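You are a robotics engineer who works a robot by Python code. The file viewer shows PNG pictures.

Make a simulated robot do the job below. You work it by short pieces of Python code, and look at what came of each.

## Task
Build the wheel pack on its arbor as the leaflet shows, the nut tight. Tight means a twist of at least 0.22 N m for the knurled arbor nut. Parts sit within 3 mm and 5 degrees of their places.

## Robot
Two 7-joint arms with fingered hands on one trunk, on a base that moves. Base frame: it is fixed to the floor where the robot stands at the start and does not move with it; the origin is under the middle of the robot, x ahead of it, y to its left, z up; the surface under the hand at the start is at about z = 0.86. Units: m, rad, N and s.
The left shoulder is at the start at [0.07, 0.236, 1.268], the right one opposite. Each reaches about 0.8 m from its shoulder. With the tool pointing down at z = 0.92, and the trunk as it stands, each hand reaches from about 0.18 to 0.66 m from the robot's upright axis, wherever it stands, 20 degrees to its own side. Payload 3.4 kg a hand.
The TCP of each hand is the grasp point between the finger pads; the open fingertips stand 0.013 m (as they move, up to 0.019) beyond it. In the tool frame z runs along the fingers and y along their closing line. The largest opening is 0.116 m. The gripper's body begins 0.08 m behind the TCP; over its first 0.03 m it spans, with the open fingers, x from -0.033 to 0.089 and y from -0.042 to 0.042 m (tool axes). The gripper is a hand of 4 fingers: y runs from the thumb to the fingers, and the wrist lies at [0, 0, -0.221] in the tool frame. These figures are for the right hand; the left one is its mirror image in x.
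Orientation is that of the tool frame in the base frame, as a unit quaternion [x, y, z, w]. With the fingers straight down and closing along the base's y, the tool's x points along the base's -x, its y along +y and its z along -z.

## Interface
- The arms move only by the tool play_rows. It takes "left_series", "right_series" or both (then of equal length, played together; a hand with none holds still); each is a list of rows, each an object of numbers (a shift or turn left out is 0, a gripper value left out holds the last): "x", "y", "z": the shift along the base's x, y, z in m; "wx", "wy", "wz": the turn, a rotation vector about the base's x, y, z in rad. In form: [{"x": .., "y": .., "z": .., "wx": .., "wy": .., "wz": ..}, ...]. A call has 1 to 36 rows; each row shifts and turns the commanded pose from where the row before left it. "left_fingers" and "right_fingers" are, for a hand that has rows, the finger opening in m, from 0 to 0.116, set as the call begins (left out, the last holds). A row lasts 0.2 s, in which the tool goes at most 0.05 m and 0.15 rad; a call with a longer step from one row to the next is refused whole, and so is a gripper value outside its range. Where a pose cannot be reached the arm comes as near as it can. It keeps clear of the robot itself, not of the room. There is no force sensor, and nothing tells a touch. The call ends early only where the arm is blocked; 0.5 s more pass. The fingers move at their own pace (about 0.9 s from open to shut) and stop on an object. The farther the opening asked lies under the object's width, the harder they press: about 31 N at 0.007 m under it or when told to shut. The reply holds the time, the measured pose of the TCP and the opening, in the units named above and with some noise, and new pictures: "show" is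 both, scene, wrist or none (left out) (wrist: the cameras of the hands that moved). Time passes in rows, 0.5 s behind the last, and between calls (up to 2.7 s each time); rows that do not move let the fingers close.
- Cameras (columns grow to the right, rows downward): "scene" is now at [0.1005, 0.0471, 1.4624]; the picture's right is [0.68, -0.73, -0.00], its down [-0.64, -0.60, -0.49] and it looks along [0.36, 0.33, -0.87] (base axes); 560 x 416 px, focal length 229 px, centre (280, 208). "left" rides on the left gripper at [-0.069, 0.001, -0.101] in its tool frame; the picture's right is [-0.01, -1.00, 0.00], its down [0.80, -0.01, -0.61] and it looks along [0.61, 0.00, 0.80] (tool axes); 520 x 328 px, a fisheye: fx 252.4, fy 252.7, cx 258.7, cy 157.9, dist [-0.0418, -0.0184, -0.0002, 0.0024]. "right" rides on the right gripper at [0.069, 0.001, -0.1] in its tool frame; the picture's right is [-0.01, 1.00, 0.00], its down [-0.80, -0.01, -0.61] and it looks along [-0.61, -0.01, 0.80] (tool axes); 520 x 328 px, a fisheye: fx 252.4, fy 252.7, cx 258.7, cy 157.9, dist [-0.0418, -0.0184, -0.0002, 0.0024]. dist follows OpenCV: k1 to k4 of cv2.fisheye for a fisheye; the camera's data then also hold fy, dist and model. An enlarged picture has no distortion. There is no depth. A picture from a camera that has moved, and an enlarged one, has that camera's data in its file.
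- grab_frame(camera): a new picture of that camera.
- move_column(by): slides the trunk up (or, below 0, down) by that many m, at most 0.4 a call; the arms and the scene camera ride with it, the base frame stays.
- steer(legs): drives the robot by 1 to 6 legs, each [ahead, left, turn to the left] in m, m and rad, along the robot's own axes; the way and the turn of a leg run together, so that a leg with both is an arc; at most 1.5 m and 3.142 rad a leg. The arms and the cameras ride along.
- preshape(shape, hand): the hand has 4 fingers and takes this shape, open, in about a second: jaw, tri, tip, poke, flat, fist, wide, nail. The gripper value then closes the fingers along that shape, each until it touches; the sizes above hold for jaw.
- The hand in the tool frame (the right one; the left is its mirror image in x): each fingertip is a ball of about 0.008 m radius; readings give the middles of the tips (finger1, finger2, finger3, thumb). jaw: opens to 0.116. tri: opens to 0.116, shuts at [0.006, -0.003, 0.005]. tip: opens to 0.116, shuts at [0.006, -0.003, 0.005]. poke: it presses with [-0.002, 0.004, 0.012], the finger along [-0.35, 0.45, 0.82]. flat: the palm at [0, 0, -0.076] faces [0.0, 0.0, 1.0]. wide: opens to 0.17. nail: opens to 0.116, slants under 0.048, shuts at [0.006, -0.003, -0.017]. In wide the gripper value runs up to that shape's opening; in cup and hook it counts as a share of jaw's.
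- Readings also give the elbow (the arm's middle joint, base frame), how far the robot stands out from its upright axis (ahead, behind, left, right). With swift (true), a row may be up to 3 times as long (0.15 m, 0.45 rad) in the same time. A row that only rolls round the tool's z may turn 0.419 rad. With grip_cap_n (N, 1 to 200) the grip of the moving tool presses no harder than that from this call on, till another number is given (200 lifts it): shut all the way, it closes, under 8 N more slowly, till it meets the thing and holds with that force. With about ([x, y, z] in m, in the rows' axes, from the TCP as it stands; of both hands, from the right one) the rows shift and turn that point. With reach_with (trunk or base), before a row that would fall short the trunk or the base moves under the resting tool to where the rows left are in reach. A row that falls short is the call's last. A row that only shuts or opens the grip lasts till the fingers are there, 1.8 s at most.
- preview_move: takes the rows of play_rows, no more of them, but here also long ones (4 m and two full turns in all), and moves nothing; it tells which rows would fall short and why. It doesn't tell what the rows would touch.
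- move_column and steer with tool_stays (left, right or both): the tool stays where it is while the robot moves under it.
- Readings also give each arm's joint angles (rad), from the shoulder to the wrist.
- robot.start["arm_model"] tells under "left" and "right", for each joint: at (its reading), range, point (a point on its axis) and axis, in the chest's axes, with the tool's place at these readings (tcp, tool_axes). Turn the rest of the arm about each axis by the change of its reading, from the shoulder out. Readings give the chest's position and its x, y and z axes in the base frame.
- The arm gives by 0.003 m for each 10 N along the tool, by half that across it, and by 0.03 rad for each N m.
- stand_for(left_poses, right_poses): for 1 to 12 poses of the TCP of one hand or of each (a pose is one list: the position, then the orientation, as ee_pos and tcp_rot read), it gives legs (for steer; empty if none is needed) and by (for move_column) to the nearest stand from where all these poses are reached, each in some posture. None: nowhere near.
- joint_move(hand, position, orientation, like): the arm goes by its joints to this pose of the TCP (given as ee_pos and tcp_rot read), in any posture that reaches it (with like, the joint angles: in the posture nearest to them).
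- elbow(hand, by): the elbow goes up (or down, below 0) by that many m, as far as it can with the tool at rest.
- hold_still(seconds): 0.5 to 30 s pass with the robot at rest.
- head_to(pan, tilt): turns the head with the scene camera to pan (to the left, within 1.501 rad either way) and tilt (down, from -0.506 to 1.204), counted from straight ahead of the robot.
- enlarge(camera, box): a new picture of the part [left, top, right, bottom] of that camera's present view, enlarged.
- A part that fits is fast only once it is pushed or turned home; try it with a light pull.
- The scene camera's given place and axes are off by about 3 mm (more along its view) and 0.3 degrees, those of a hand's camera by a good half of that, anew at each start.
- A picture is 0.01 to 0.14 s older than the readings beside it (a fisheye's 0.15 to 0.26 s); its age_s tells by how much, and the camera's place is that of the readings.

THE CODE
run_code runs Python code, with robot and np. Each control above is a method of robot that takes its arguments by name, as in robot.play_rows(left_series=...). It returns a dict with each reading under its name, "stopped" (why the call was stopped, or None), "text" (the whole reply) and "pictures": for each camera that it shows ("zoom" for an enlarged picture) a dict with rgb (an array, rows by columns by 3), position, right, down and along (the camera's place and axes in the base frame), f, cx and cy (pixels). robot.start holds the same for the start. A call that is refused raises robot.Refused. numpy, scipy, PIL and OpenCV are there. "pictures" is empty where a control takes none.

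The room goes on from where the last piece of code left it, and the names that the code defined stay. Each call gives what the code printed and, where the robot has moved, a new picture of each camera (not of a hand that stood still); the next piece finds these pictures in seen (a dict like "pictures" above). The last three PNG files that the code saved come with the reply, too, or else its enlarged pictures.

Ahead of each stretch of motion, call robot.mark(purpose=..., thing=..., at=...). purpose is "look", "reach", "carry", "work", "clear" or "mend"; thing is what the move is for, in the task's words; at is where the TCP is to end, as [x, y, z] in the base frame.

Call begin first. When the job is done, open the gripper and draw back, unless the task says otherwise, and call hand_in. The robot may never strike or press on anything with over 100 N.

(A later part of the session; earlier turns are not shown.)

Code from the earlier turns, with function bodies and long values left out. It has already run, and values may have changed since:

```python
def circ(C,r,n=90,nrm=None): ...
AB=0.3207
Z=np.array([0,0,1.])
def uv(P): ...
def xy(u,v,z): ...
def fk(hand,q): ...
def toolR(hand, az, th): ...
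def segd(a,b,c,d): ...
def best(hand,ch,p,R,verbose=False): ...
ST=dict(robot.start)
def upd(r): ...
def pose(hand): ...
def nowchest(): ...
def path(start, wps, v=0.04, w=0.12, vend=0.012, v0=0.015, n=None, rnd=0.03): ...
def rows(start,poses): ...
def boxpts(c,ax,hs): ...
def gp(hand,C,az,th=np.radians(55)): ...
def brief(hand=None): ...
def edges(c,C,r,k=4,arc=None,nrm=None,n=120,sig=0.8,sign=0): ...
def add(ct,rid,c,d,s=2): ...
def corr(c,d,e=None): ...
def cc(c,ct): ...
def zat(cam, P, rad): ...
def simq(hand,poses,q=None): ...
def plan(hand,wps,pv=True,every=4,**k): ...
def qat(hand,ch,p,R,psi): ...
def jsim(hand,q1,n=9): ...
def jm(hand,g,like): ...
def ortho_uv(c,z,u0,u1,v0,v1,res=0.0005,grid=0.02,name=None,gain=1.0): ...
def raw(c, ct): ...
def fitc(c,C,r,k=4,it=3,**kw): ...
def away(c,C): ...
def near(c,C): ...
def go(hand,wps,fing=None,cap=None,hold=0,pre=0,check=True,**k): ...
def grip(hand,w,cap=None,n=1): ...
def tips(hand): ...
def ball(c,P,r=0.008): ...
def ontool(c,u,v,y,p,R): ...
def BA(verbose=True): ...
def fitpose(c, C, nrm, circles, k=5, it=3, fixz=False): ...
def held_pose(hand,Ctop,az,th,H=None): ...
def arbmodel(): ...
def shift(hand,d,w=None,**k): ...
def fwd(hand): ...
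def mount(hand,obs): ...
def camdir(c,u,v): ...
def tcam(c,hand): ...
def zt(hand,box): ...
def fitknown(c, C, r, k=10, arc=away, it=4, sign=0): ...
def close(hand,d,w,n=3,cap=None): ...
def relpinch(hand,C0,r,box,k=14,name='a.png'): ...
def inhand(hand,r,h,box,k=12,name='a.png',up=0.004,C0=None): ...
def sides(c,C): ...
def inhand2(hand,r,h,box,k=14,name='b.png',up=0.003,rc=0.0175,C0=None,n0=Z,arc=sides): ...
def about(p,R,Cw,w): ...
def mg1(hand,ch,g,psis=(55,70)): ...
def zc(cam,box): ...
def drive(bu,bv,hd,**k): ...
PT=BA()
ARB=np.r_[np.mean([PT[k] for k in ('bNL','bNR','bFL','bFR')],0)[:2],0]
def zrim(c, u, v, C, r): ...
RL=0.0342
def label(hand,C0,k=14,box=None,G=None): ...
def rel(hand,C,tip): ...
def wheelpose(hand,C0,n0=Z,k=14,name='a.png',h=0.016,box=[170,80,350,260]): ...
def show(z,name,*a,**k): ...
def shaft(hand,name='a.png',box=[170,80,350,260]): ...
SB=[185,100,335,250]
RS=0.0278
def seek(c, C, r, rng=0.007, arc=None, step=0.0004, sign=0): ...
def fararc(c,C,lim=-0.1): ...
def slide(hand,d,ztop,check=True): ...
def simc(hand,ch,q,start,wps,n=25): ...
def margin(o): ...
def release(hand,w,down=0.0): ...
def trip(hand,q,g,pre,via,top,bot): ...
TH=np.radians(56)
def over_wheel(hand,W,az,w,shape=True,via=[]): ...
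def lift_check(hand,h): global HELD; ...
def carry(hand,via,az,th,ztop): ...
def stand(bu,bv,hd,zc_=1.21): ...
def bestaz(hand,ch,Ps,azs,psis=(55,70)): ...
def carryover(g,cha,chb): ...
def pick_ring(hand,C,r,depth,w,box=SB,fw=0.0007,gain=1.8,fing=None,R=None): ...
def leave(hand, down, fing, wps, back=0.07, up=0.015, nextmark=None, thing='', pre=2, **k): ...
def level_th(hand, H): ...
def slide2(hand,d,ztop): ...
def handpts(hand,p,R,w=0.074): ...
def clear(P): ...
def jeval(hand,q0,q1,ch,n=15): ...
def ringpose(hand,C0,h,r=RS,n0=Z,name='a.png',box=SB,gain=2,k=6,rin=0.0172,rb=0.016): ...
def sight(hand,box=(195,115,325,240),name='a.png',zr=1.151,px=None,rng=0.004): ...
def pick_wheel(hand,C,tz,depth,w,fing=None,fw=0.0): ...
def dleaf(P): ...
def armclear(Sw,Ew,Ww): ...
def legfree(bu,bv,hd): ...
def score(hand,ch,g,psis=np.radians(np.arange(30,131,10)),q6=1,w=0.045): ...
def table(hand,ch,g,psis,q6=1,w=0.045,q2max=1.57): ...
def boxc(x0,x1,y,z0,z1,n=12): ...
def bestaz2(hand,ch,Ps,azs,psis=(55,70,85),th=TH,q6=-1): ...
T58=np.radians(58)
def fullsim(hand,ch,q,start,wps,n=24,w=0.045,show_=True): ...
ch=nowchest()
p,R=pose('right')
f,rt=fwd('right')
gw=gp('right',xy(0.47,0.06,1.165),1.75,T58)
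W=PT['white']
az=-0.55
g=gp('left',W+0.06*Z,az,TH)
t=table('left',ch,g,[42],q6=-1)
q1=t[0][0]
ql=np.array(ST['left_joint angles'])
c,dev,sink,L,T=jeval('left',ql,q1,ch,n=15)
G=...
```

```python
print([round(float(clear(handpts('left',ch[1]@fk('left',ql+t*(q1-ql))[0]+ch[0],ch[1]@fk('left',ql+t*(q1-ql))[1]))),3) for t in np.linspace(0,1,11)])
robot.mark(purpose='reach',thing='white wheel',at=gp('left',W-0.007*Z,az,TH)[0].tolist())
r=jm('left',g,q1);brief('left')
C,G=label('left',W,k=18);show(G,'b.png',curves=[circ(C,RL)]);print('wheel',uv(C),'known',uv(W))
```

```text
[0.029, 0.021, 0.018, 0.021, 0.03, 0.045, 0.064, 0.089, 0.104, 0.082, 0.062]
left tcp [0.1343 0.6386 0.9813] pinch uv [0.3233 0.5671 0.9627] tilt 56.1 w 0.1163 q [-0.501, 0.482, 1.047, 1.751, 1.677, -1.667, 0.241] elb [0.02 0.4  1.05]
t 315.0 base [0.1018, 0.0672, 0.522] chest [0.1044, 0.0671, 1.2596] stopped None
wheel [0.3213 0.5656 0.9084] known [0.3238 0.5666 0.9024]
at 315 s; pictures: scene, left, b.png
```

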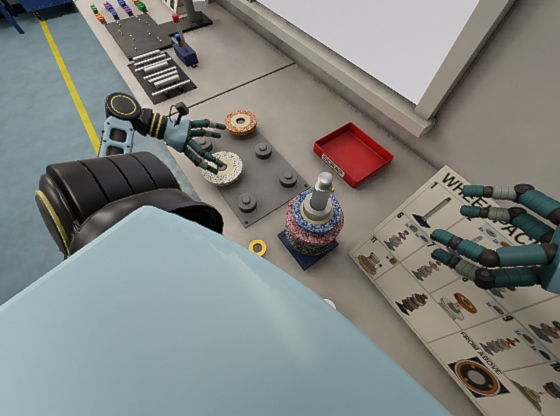

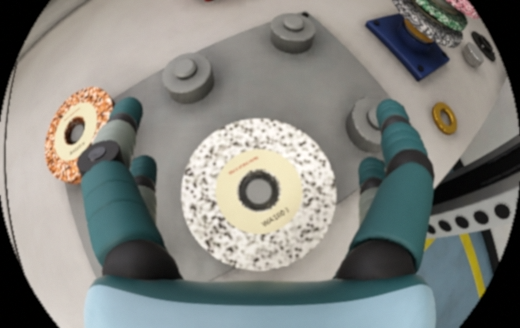

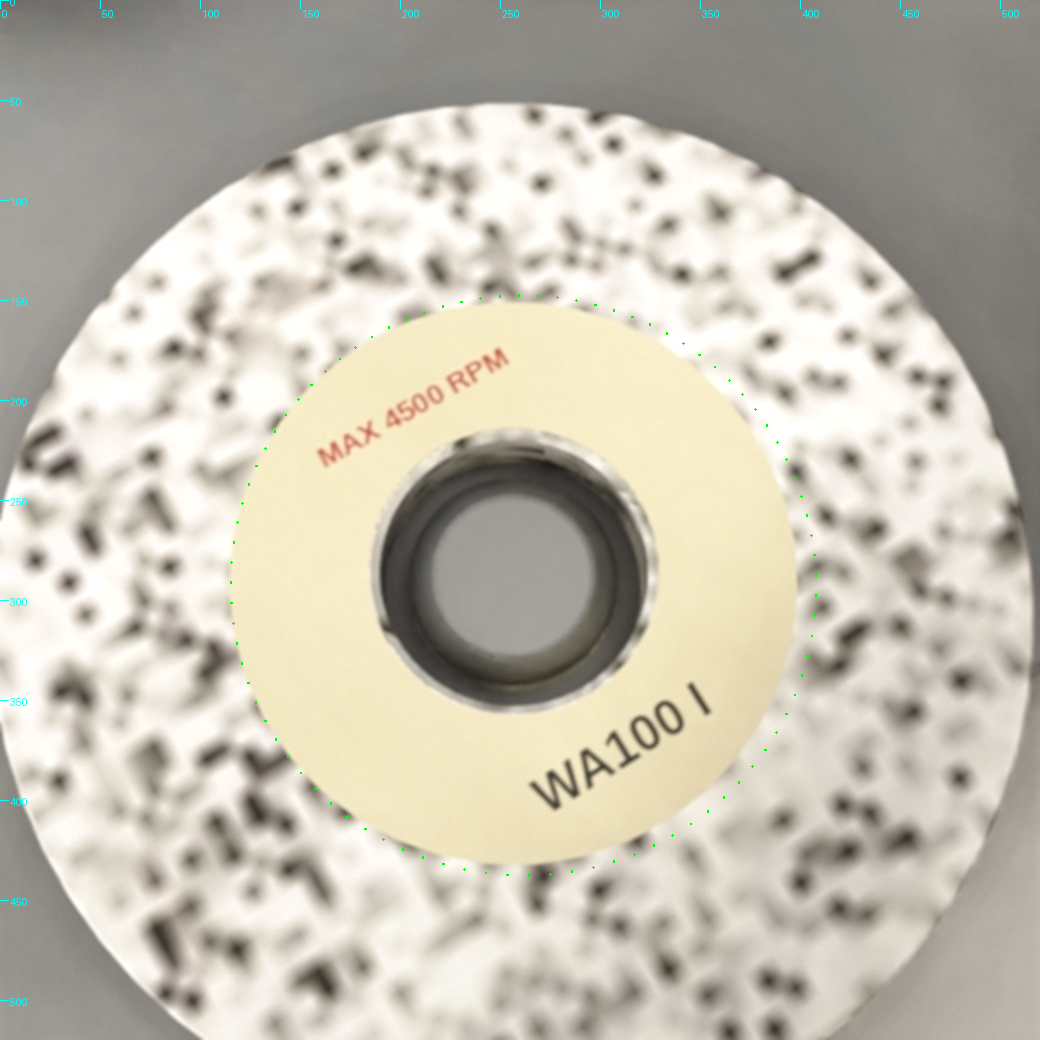

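```python
YEL=True
_edges0=globals().get('_edges0',edges)
def edges(c,C,r,**k):
    if YEL and r>0.0165:
        if 'yel' not in c:
            a=c['rgb'].astype(float);y=np.clip(((a[...,0]+a[...,1])/2-a[...,2])/(a.mean(2)+20),0,0.25)*800+20;c['yel']=np.repeat(y[...,None],3,2)
        c=dict(c,rgb=c['yel'])
    return _edges0(c,C,r,**k)
C,G=label('left',W,k=18);show(G,'b.png',curves=[circ(C,RL),circ(C,0.0625)]);print('wheel',uv(C),'known',uv(W))
```

```text
wheel [0.3229 0.566  0.9031] known [0.3238 0.5666 0.9024]
at 315 s; pictures: b.png
```

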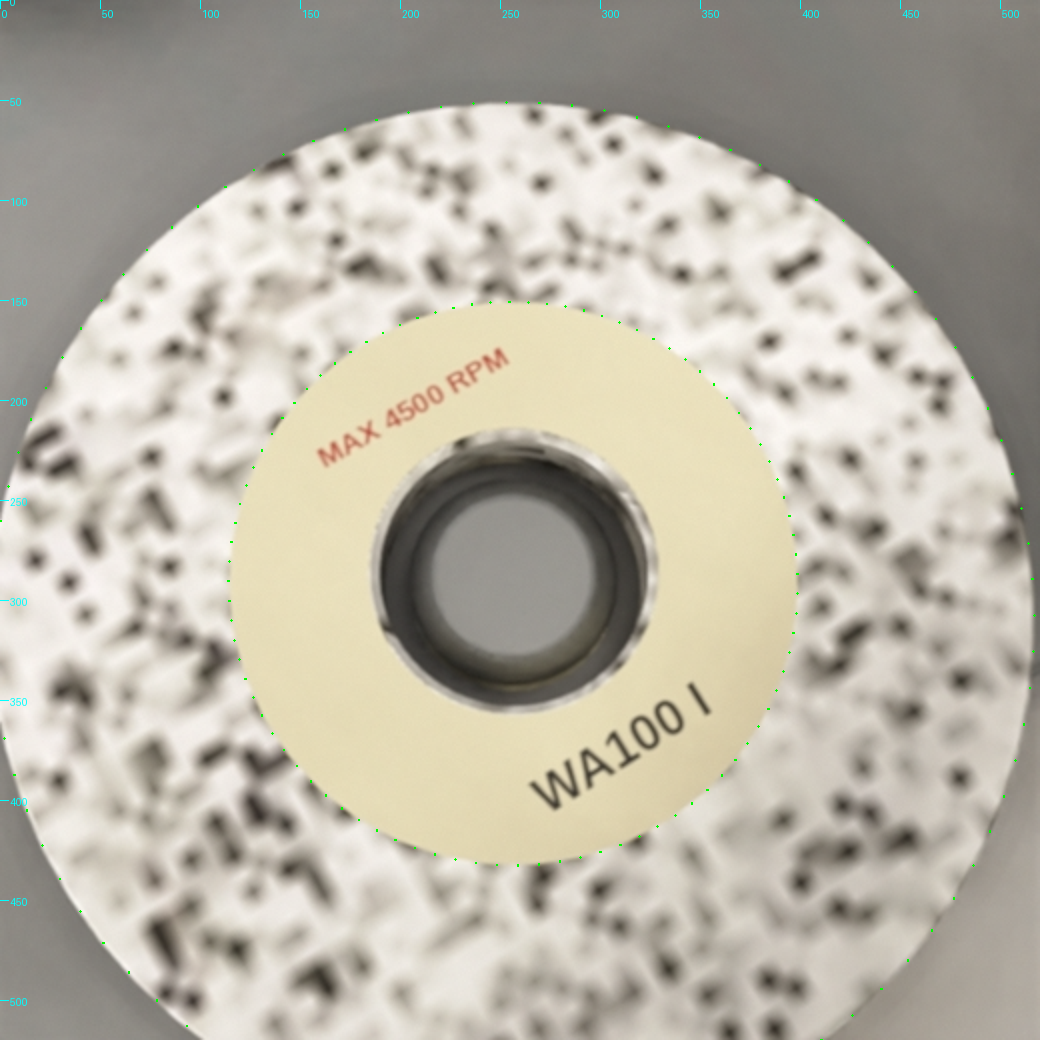

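```python
Cc=pick_wheel('left',C,0.001,0.0065,0.068,fing=0.142)
if Cc is not None:
    HELD=wheelpose('left',Cc,h=0.012,name=None)
    robot.mark(purpose='carry',thing='white wheel',at=gp('left',ARB+1.07*Z,-1.65,TH)[0].tolist())
    ok=lift_check('left',0.012);print(ok,ST['left_fingertips'])
    HELD=wheelpose('left',pose('left')[0]+pose('left')[1]@HELD['c'],h=0.012);th=level_th('left',HELD);print(np.degrees(th));brief('left')
    via=[(xy(0.43,0.44,0.99),-0.95),(xy(0.435,0.385,1.16),-1.4)];top=held_pose('left',ARB+1.173*Z,-1.65,th)
    q2=fullsim('left',nowchest(),np.array(ST['left_joint angles']),pose('left'),[held_pose('left',P,a,th) for P,a in via]+[top]);fullsim('left',nowchest(),q2,top,[held_pose('left',ARB+1.076*Z,-1.65,th)],n=6)
```

```text
part rel pinch: fwd -1.1 right 0.8 up 5.4 mm [0.3243 0.566  0.9021]
closed 0.0924 [[-0.0186, 0.0417, 0.0044], [0.0198, 0.0723, 0.0013], [0.0192, -0.0723, 0.0014], [-0.0188, -0.0439, 0.0053]]
wheel rel tips: fwd 0.2 right -0.2 up 7.8 mm; normal fwd -0.3 right -0.1 deg; rin 17.3 res 0.05 [0.3244 0.5664 0.9026]
wheel rel tips: fwd 0.4 right 0.5 up 6.4 mm; normal fwd -0.3 right 0.2 deg; rin 17.4 res 0.05 [0.3217 0.5655 0.9208]
True [[-0.0195, 0.0418, 0.0044], [0.019, 0.0673, -0.0012], [0.019, -0.0664, -0.0012], [-0.0198, -0.0415, 0.0056]]
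wheel rel tips: fwd 1.0 right 0.4 up 6.0 mm; normal fwd -0.2 right 0.2 deg; rin 17.4 res 0.05 [0.3224 0.5653 0.9204]
55.895646068187254
left tcp [0.138  0.6356 0.9295] pinch uv [0.3258 0.563  0.9109] tilt 56.1 w 0.076 q [-0.482, 0.435, 0.969, 1.658, 1.621, -1.611, 0.11] elb [0.02 0.39 1.04]
t 319.4 base [0.1018, 0.0672, 0.522] chest [0.1041, 0.0681, 1.2599] stopped None
  marg/ok/q2max (0.13, True, 0.88) min|q6| 1.62 clear 0.090 at 5 elbow v 0.39 [ 0.42  0.8  -0.    2.23  2.08 -1.74  0.86]
  marg/ok/q2max (0.27, True, 0.79) min|q6| 1.70 clear 0.104 at 5 elbow v 0.47 [ 0.09  0.76  0.01  2.23  1.88 -1.7   0.58]
at 320 s; pictures: scene, left, a.png
```

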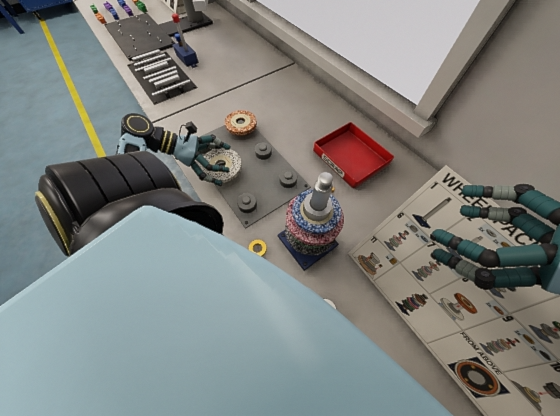

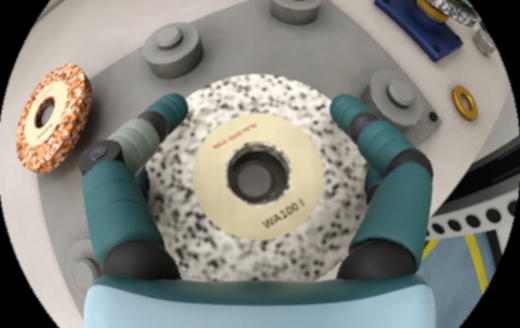

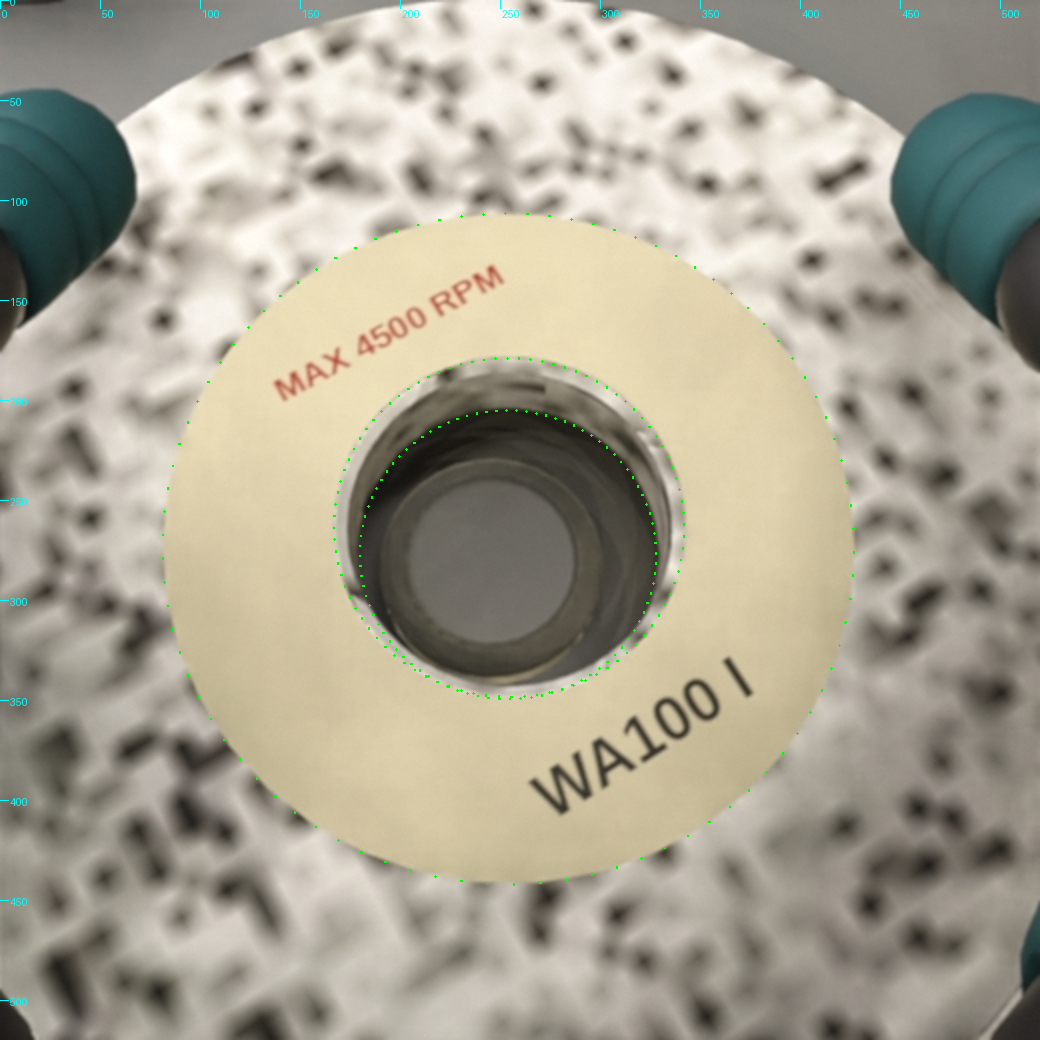

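```python
r=carry('left',[(xy(0.42,0.46,1.0),-0.95),(xy(0.425,0.36,1.187),-1.42)],-1.65,th,1.173)
HELD=wheelpose('left',pose('left')[0]+pose('left')[1]@HELD['c'],h=0.012,name=None)
d=sight('left',name='c.png');print(d)
```

```text
left tcp [0.3063 0.338  1.1854] pinch uv [0.3977 0.2307 1.1669] tilt 55.8 w 0.0764 q [0.431, 0.977, -0.068, 2.253, 2.178, -1.597, 0.791] elb [0.19 0.51 1.13]
t 326.0 base [0.1018, 0.0673, 0.522] chest [0.1047, 0.0686, 1.2583] stopped None
wheel rel tips: fwd 0.3 right 0.3 up 6.1 mm; normal fwd -0.3 right 0.3 deg; rin 17.4 res 0.06 [0.3981 0.2341 1.176 ]
arbor rel bore: fwd -1.3 right 0.4 mm, part top above rim 25.0 mm; r 12.0 res 0.04 n 64 [0.3978 0.2355 1.151 ]
[-0.0007027  0.0011662 -0.       ]
at 327 s; pictures: scene, left, c.png
```

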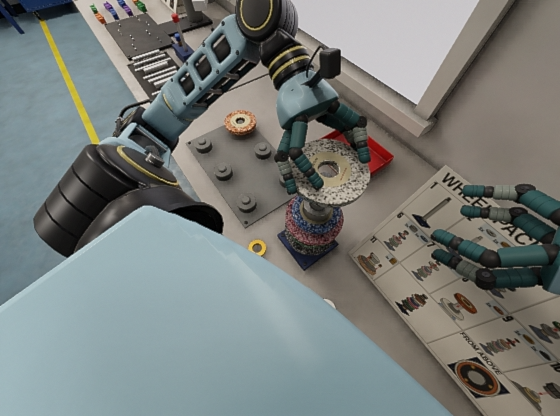

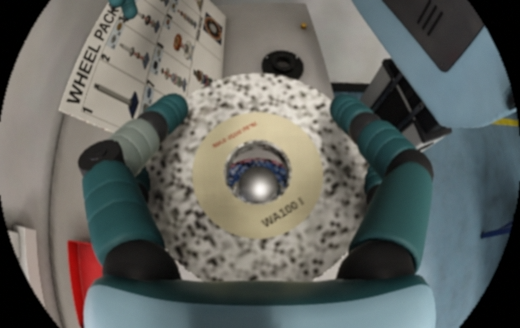

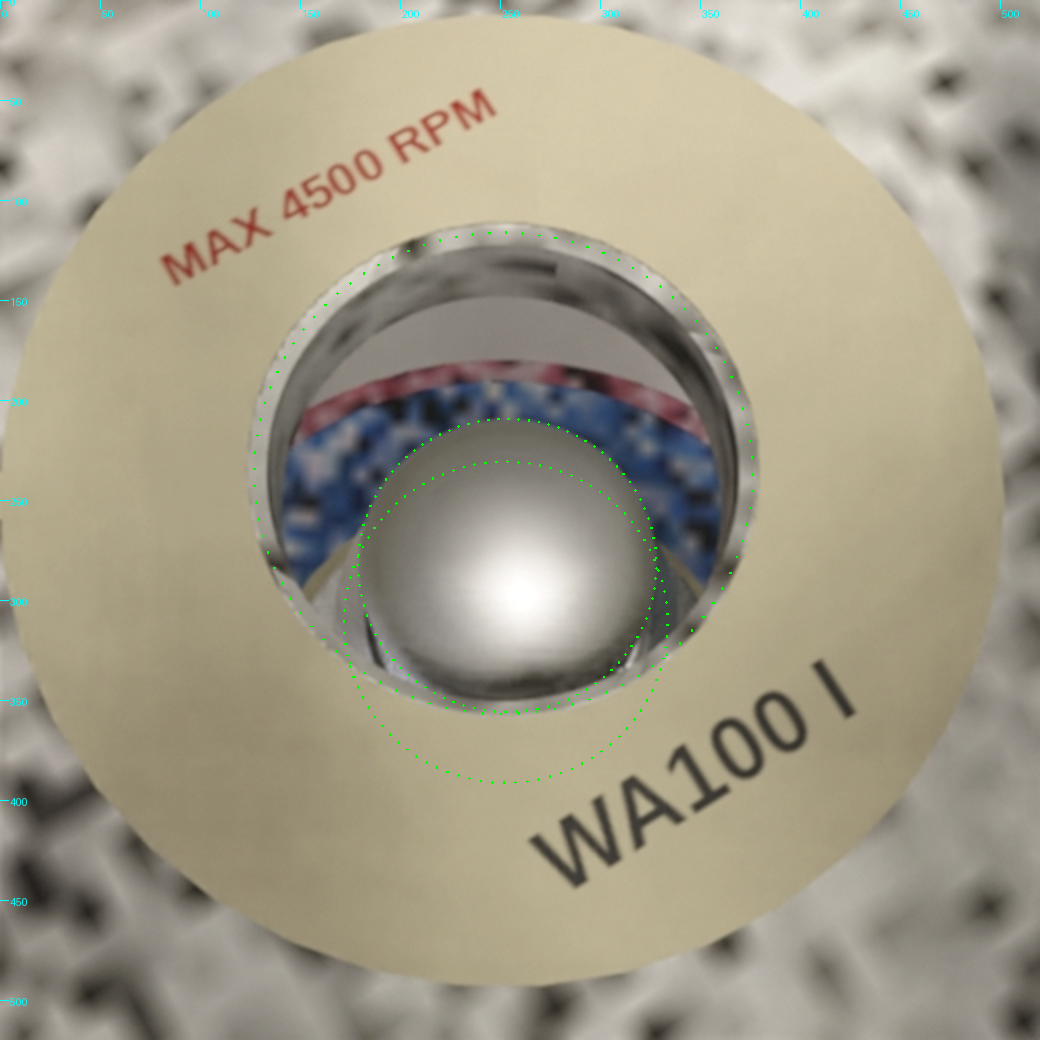

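```python
r=slide('left',d,1.0765);brief('left')
p,R=pose('left');H2=wheelpose('left',p+R@HELD['c'],n0=R@HELD['n'],h=0.012,k=6,name='b.png');print((H2['c']-HELD['c'])*1e3)
G=zat('right',ARB+1.065*Z,0.075);show(G,'a.png',curves=[circ(ARB+1.0755*Z,0.0625),circ(ARB+1.0635*Z,0.0625)])
ch=nowchest();ql=np.array(ST['left_joint angles']);f,rt=fwd('left');W=PT['orange']
for az in (-0.3,0.0):
    g=gp('left',W-0.008*Z,az,TH)
    q1=fullsim('left',ch,ql,(p,R),[(p-0.085*f+0.012*Z,R),gp('left',xy(0.46,0.46,1.0),-0.9,TH),gp('left',W+0.035*Z,az,TH),g])
    top=gp('left',ARB+1.167*Z,-1.65,TH)
    q2=fullsim('left',ch,q1,g,[gp('left',W+0.03*Z,az,TH),gp('left',xy(0.46,0.48,1.0),-0.9,TH),gp('left',xy(0.43,0.36,1.18),-1.42,TH),top])
```

```text
part top at [0.3977 0.2361 1.0782] None
left tcp [0.3053 0.3397 1.0876] pinch uv [0.3973 0.2327 1.0691] tilt 55.8 w 0.0764 q [0.086, 0.958, -0.049, 2.251, 1.99, -1.531, 0.529] elb [0.14 0.5  1.11]
t 331.3 base [0.1018, 0.0673, 0.522] chest [0.1042, 0.0675, 1.2598] stopped None
wheel rel tips: fwd 0.5 right -0.0 up 6.5 mm; normal fwd -2.0 right 0.3 deg; rin 17.3 res 0.13 [0.398  0.2359 1.0786]
[-0.36336285  0.38049516 -0.109122  ]
  marg/ok/q2max (0.31, True, 1.02) min|q6| 1.24 clear 0.118 at 0 elbow v 0.48 [ 0.19  0.9   0.3   0.77  1.75 -1.24  0.04]
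  marg/ok/q2max (0.29, True, 1.26) min|q6| 1.24 clear 0.150 at 8 elbow v 0.49 [ 0.48  1.17 -0.19  2.22  2.3  -1.48  0.66]
  marg/ok/q2max (0.31, True, 1.02) min|q6| 0.93 clear 0.119 at 0 elbow v 0.47 [-0.13  0.79  0.5   1.2   1.6  -0.93  0.45]
  marg/ok/q2max (0.29, True, 1.25) min|q6| 0.94 clear 0.129 at 0 elbow v 0.48 [ 0.48  1.16 -0.18  2.22  2.29 -1.49  0.66]
at 333 s; pictures: scene, left, b.png, a.png
```

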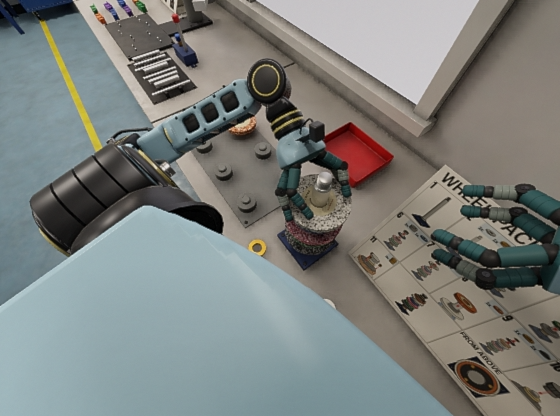

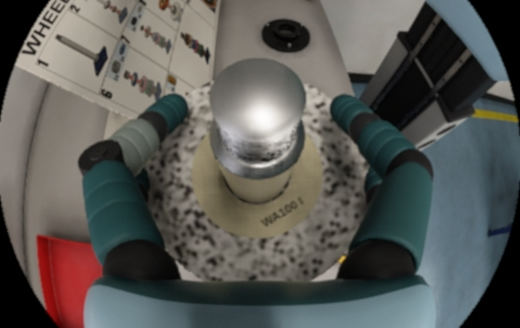

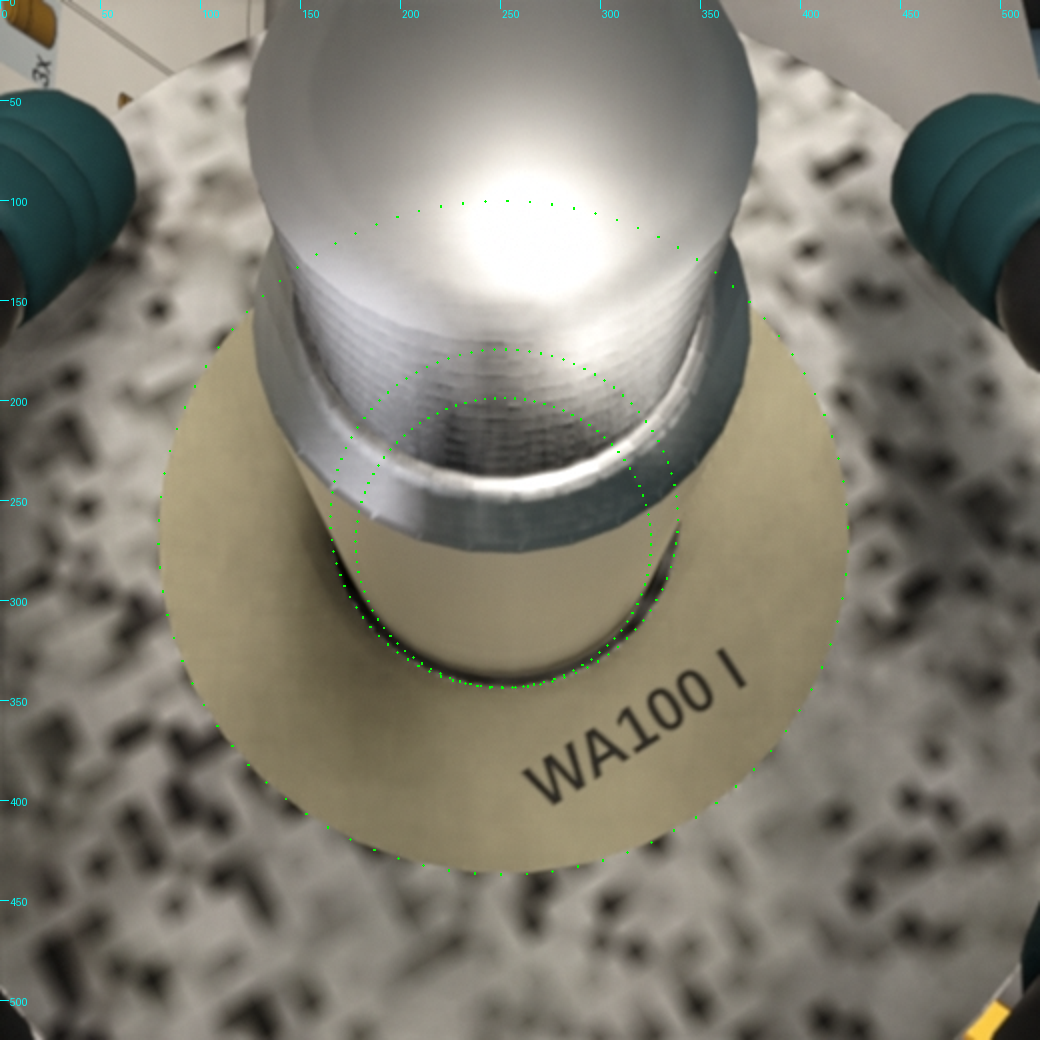

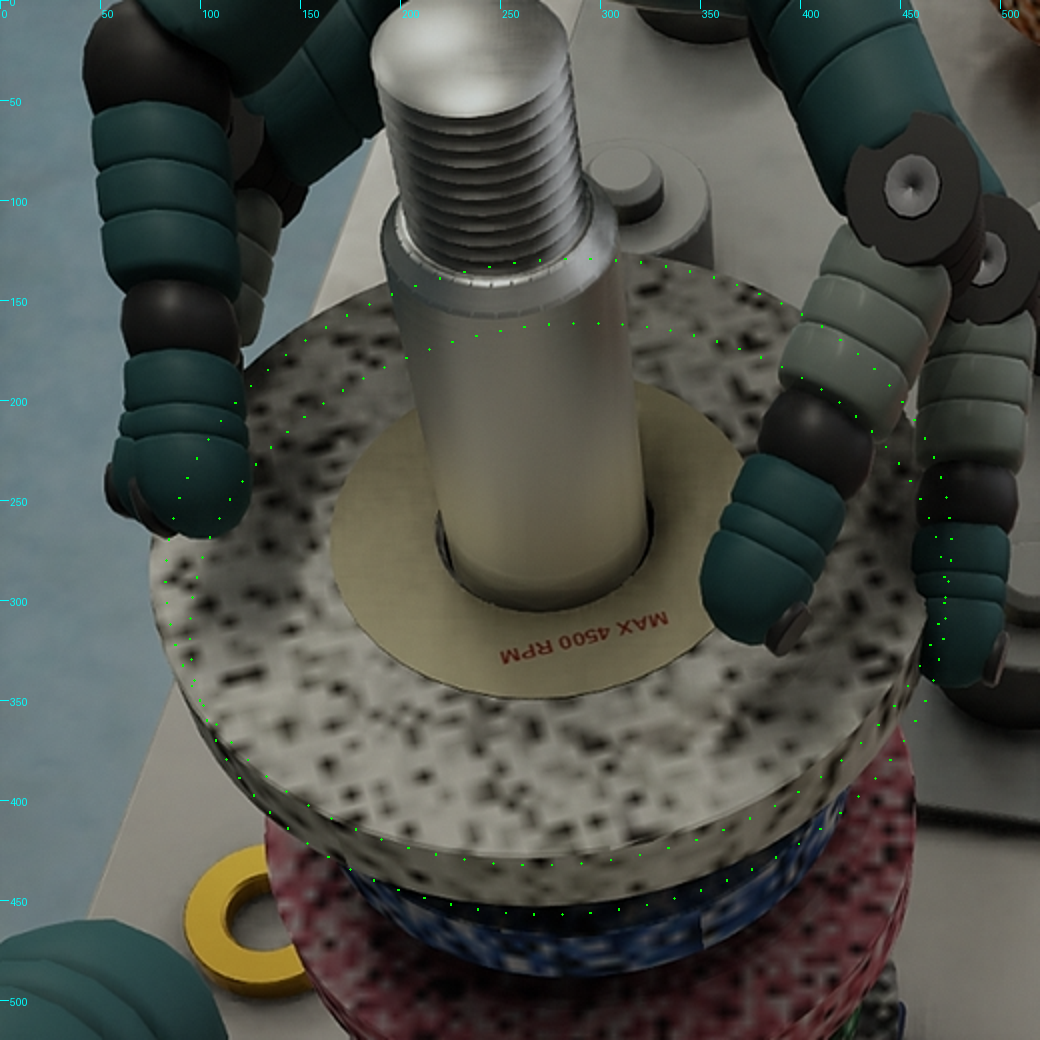

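```python
YEL=False;az=-0.1
leave('left',0.001,0.142,[gp('left',xy(0.46,0.46,1.01),-0.9,TH),gp('left',W+0.04*Z,az,TH)],thing='white wheel',nextmark=('orange wheel',gp('left',W-0.008*Z,az,TH)[0]),back=0.085,up=0.012)
CO,G=label('left',W,k=14);show(G,'b.png',curves=[circ(CO,RL),circ(CO,0.055)]);print('wheel',uv(CO),'known',uv(W))
G=zat('right',ARB+1.065*Z,0.075);show(G,'a.png',curves=[circ(ARB+1.0755*Z,0.0625),circ(ARB+1.0635*Z,0.0625)])
ch=nowchest();qr=np.array(ST['right_joint angles']);B3=xy(0.76,-0.255,0.875)
for az in (0.6,0.8,1.0):
    g=gp('right',B3-0.004*Z,az,TH);print(az)
    q1=fullsim('right',ch,qr,pose('right'),[gp('right',xy(0.60,-0.04,1.185),1.5,TH),gp('right',xy(0.75,-0.22,1.16),1.1,TH),gp('right',B3+0.1*Z,az,TH),g],n=30)
    t=table('right',ch,g,[50,60,70,80,90]);print(t[1].round(2),t[2].round(3))
```

```text
left tcp [0.2329 0.8192 0.9634] pinch uv [0.4728 0.7046 0.9448] tilt 56.0 w 0.1433 q [-0.148, 0.86, 0.56, 1.244, 1.639, -1.07, 0.461] elb [0.1  0.49 1.09]
t 341.7 base [0.1018, 0.0672, 0.522] chest [0.1052, 0.0685, 1.2606] stopped None
wheel [0.4741 0.7052 0.906 ] known [0.4744 0.706  0.9064]
0.6
  marg/ok/q2max (0.19, True, 1.4) min|q6| 0.34 clear 0.034 at 23 elbow v -0.44 [ 0.28  1.11 -0.64  1.38 -1.14  0.35 -2.55]
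[0.55 0.56 0.55 0.5  0.37] [0.033 0.037 0.038 0.04  0.041]
0.8
  marg/ok/q2max (0.12, True, 1.31) min|q6| 0.63 clear 0.041 at 10 elbow v -0.43 [ 0.34  1.02 -0.57  1.19 -1.    0.65 -2.89]
[ 0.23  0.21  0.17  0.1  -0.01] [0.052 0.056 0.059 0.062 0.063]
1.0
  marg/ok/q2max (0.03, False, 1.28) min|q6| 0.94 clear 0.041 at 10 elbow v -0.42 [ 0.36  0.67  0.01  1.   -1.57  1.17 -2.97]
[-0.03 -0.06 -0.1  -0.13 -0.06] [0.059 0.064 0.068 0.071 0.073]
at 342 s; pictures: scene, left, b.png, a.png
```

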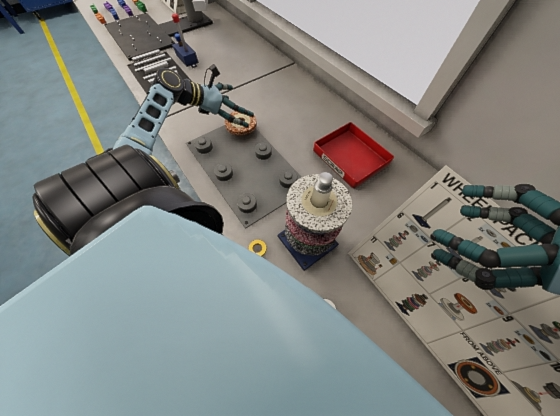

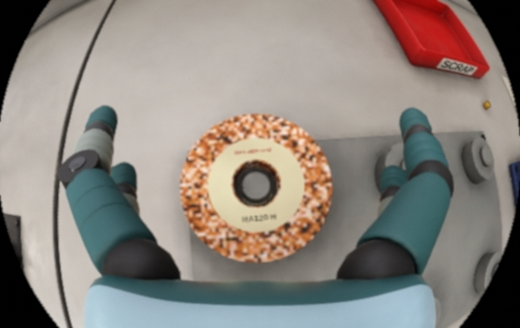

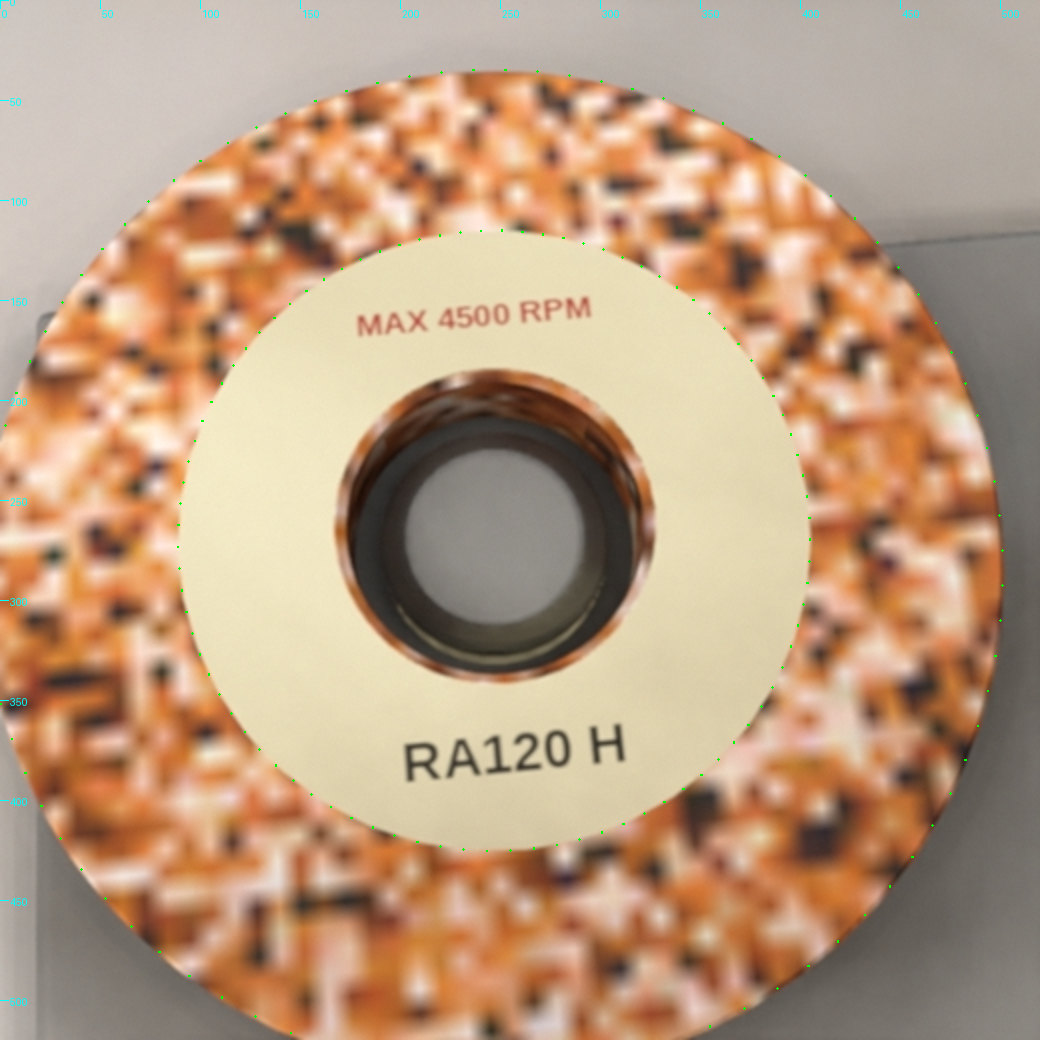

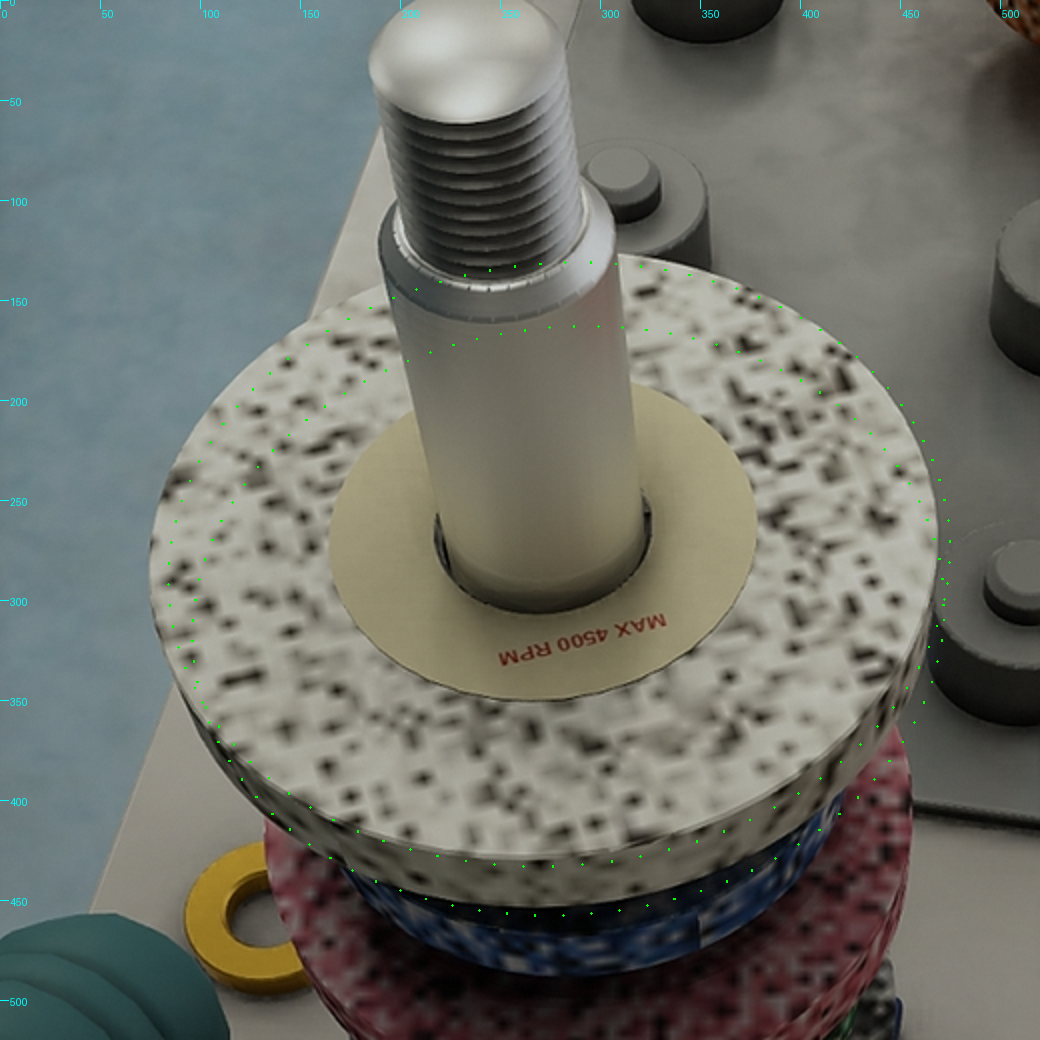

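```python
az=0.68;wps=[gp('right',xy(0.61,0.0,1.175),1.55,TH),gp('right',xy(0.755,-0.19,1.15),1.1,TH),gp('right',B3+0.1*Z,az+0.05,TH)]
fullsim('right',ch,qr,pose('right'),wps,n=30)
robot.mark(purpose='reach',thing='black spacer',at=gp('right',B3-0.004*Z,az,TH)[0].tolist())
r=go('right',wps,v=0.038,rnd=0.05);brief('right')
G=zt('right',[190,120,330,260]);C=seek(G,B3,RS,rng=0.012,step=0.001,arc=away(G,B3));C,m,n=fitknown(G,C,RS,k=8);print(uv(C),m,n);show(G,'a.png',curves=[circ(C,RS),circ(C,0.017)],gain=2)
fullsim('right',ch,np.array(ST['right_joint angles']),pose('right'),[gp('right',C-0.004*Z,az,TH)])
```

```text
marg/ok/q2max (0.2, True, 1.33) min|q6| 0.54 clear 0.032 at 11 elbow v -0.43 [ 0.38  1.31 -0.6   1.52 -1.07  0.54 -2.48]
right tcp [0.8026 0.003  0.9915] pinch uv [ 0.7578 -0.2544  0.9729] tilt 56.2 w 0.0716 q [0.307, 1.309, -0.525, 1.534, -1.077, 0.548, -2.485] elb [ 0.33 -0.43  1.19]
t 346.5 base [0.1018, 0.0672, 0.522] chest [0.1054, 0.0676, 1.2605] stopped None
[ 0.7621 -0.2521  0.8724] 7.749239785159213e-05 72
  marg/ok/q2max (0.31, True, 1.29) min|q6| 0.48 clear 0.049 at 20 elbow v -0.43 [ 0.28  1.04 -0.56  1.3  -1.11  0.48 -2.7 ]
at 346 s; pictures: scene, right, a.png
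```

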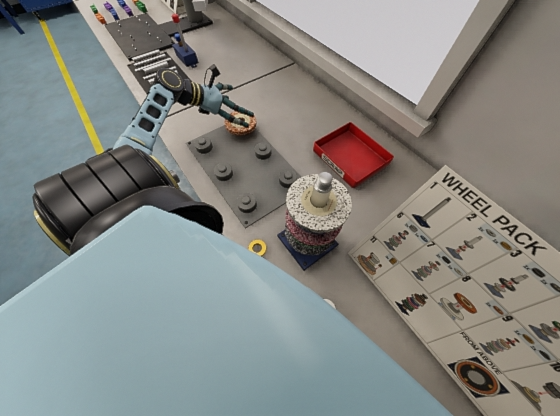

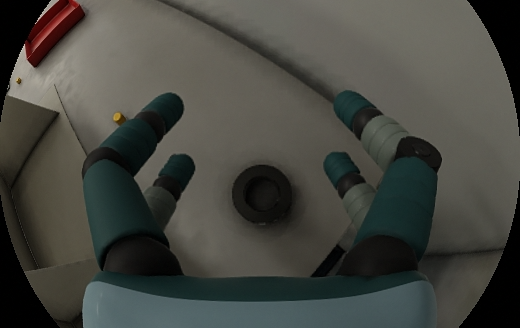

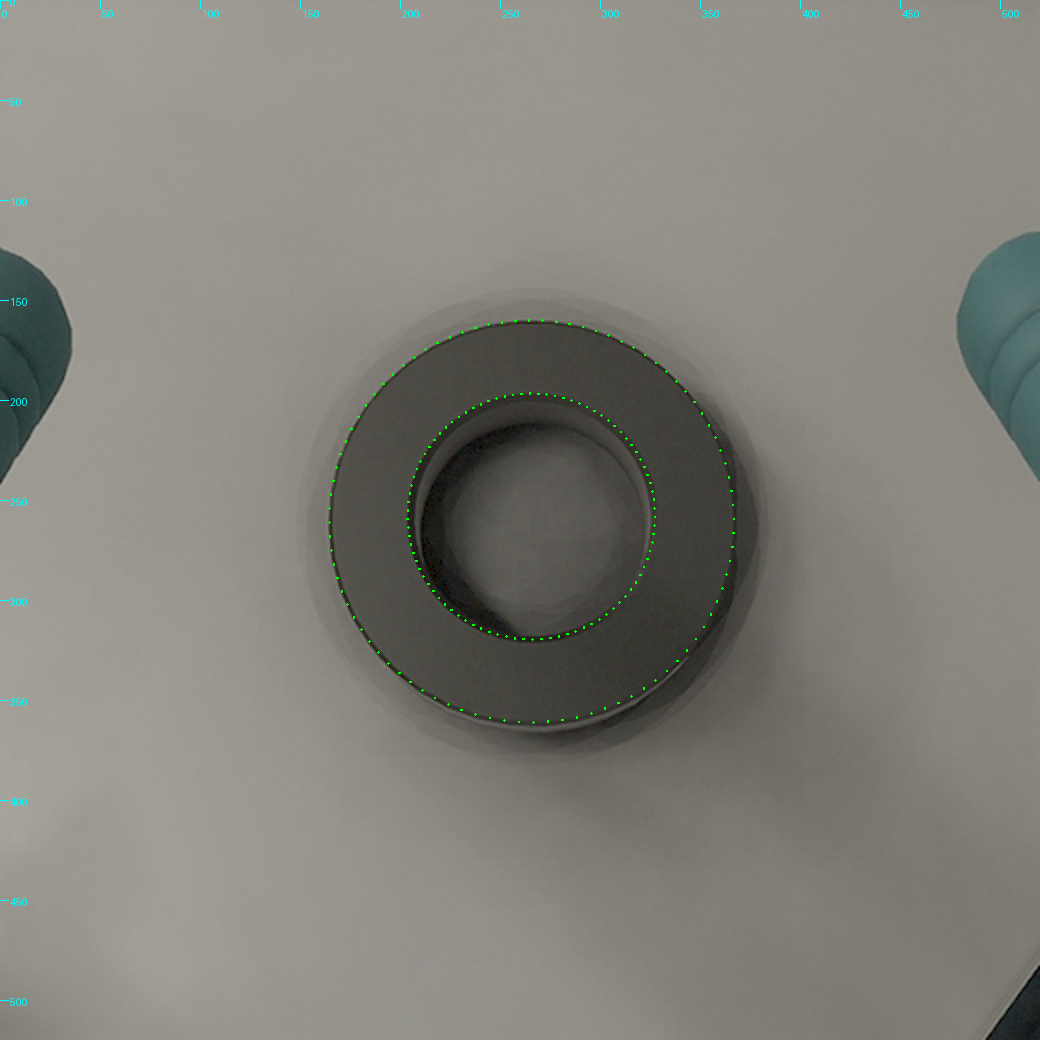

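```python
C[2]=0.874
Cc=pick_ring('right',C,RS,0.0035,0.038,gain=2.0,R=toolR('right',AB+az,TH));brief('right')
if Cc is not None:
    robot.mark(purpose='carry',thing='black spacer',at=gp('right',ARB+1.088*Z,1.9,TH)[0].tolist())
    shift('right',0.03*Z,v=0.013,v0=0.004,vend=0.012);print(ST['right_grip_width'],ST['right_fingertips'])
    HELD=inhand('right',RS,0.015,SB,name='b.png',up=0.004)
    via=[(xy(0.765,-0.23,1.0),0.8),(xy(0.765,-0.15,1.19),1.2),(xy(0.60,0.02,1.2),1.6),(xy(0.44,0.18,1.19),1.85)];top=held_pose('right',ARB+1.178*Z,1.9,TH)
    q2=fullsim('right',ch,np.array(ST['right_joint angles']),pose('right'),[held_pose('right',P,a,TH) for P,a in via]+[top],n=36);fullsim('right',ch,q2,top,[held_pose('right',ARB+1.09*Z,1.9,TH)],n=6)
```

```text
part rel pinch: fwd -1.0 right 1.9 up -0.7 mm [ 0.7615 -0.2538  0.8715]
closed 0.0333 [[0.019, 0.0021, -0.0051], [-0.0192, 0.0321, 0.005], [-0.0188, -0.0327, 0.0048], [0.0191, -0.0097, -0.0006]]
right tcp [0.8066 0.0032 0.8863] pinch uv [ 0.7615 -0.2553  0.8677] tilt 56.3 w 0.0333 q [0.278, 1.056, -0.564, 1.29, -1.052, 0.485, -2.74] elb [ 0.34 -0.4   1.12]
t 349.7 base [0.1018, 0.0673, 0.522] chest [0.1049, 0.068, 1.2602] stopped None
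0.0405 [[0.0195, 0.0273, 0.0054], [-0.0187, 0.0329, 0.0064], [-0.0193, -0.033, 0.0053], [0.019, -0.0269, 0.0056]]
held: fwd 1.1 right 0.0 up 4.1 mm; res 0.09
  marg/ok/q2max (0.37, True, 1.27) min|q6| 0.49 clear 0.039 at 4 elbow v -0.43 [ 1.21  0.33 -1.08  2.08 -1.64  1.08 -1.65]
  marg/ok/q2max (0.42, True, 0.4) min|q6| 0.95 clear 0.065 at 5 elbow v -0.22 [ 1.04  0.4  -1.21  2.09 -1.78  0.95 -1.76]
at 351 s; pictures: scene, right, a.png, b.png
```

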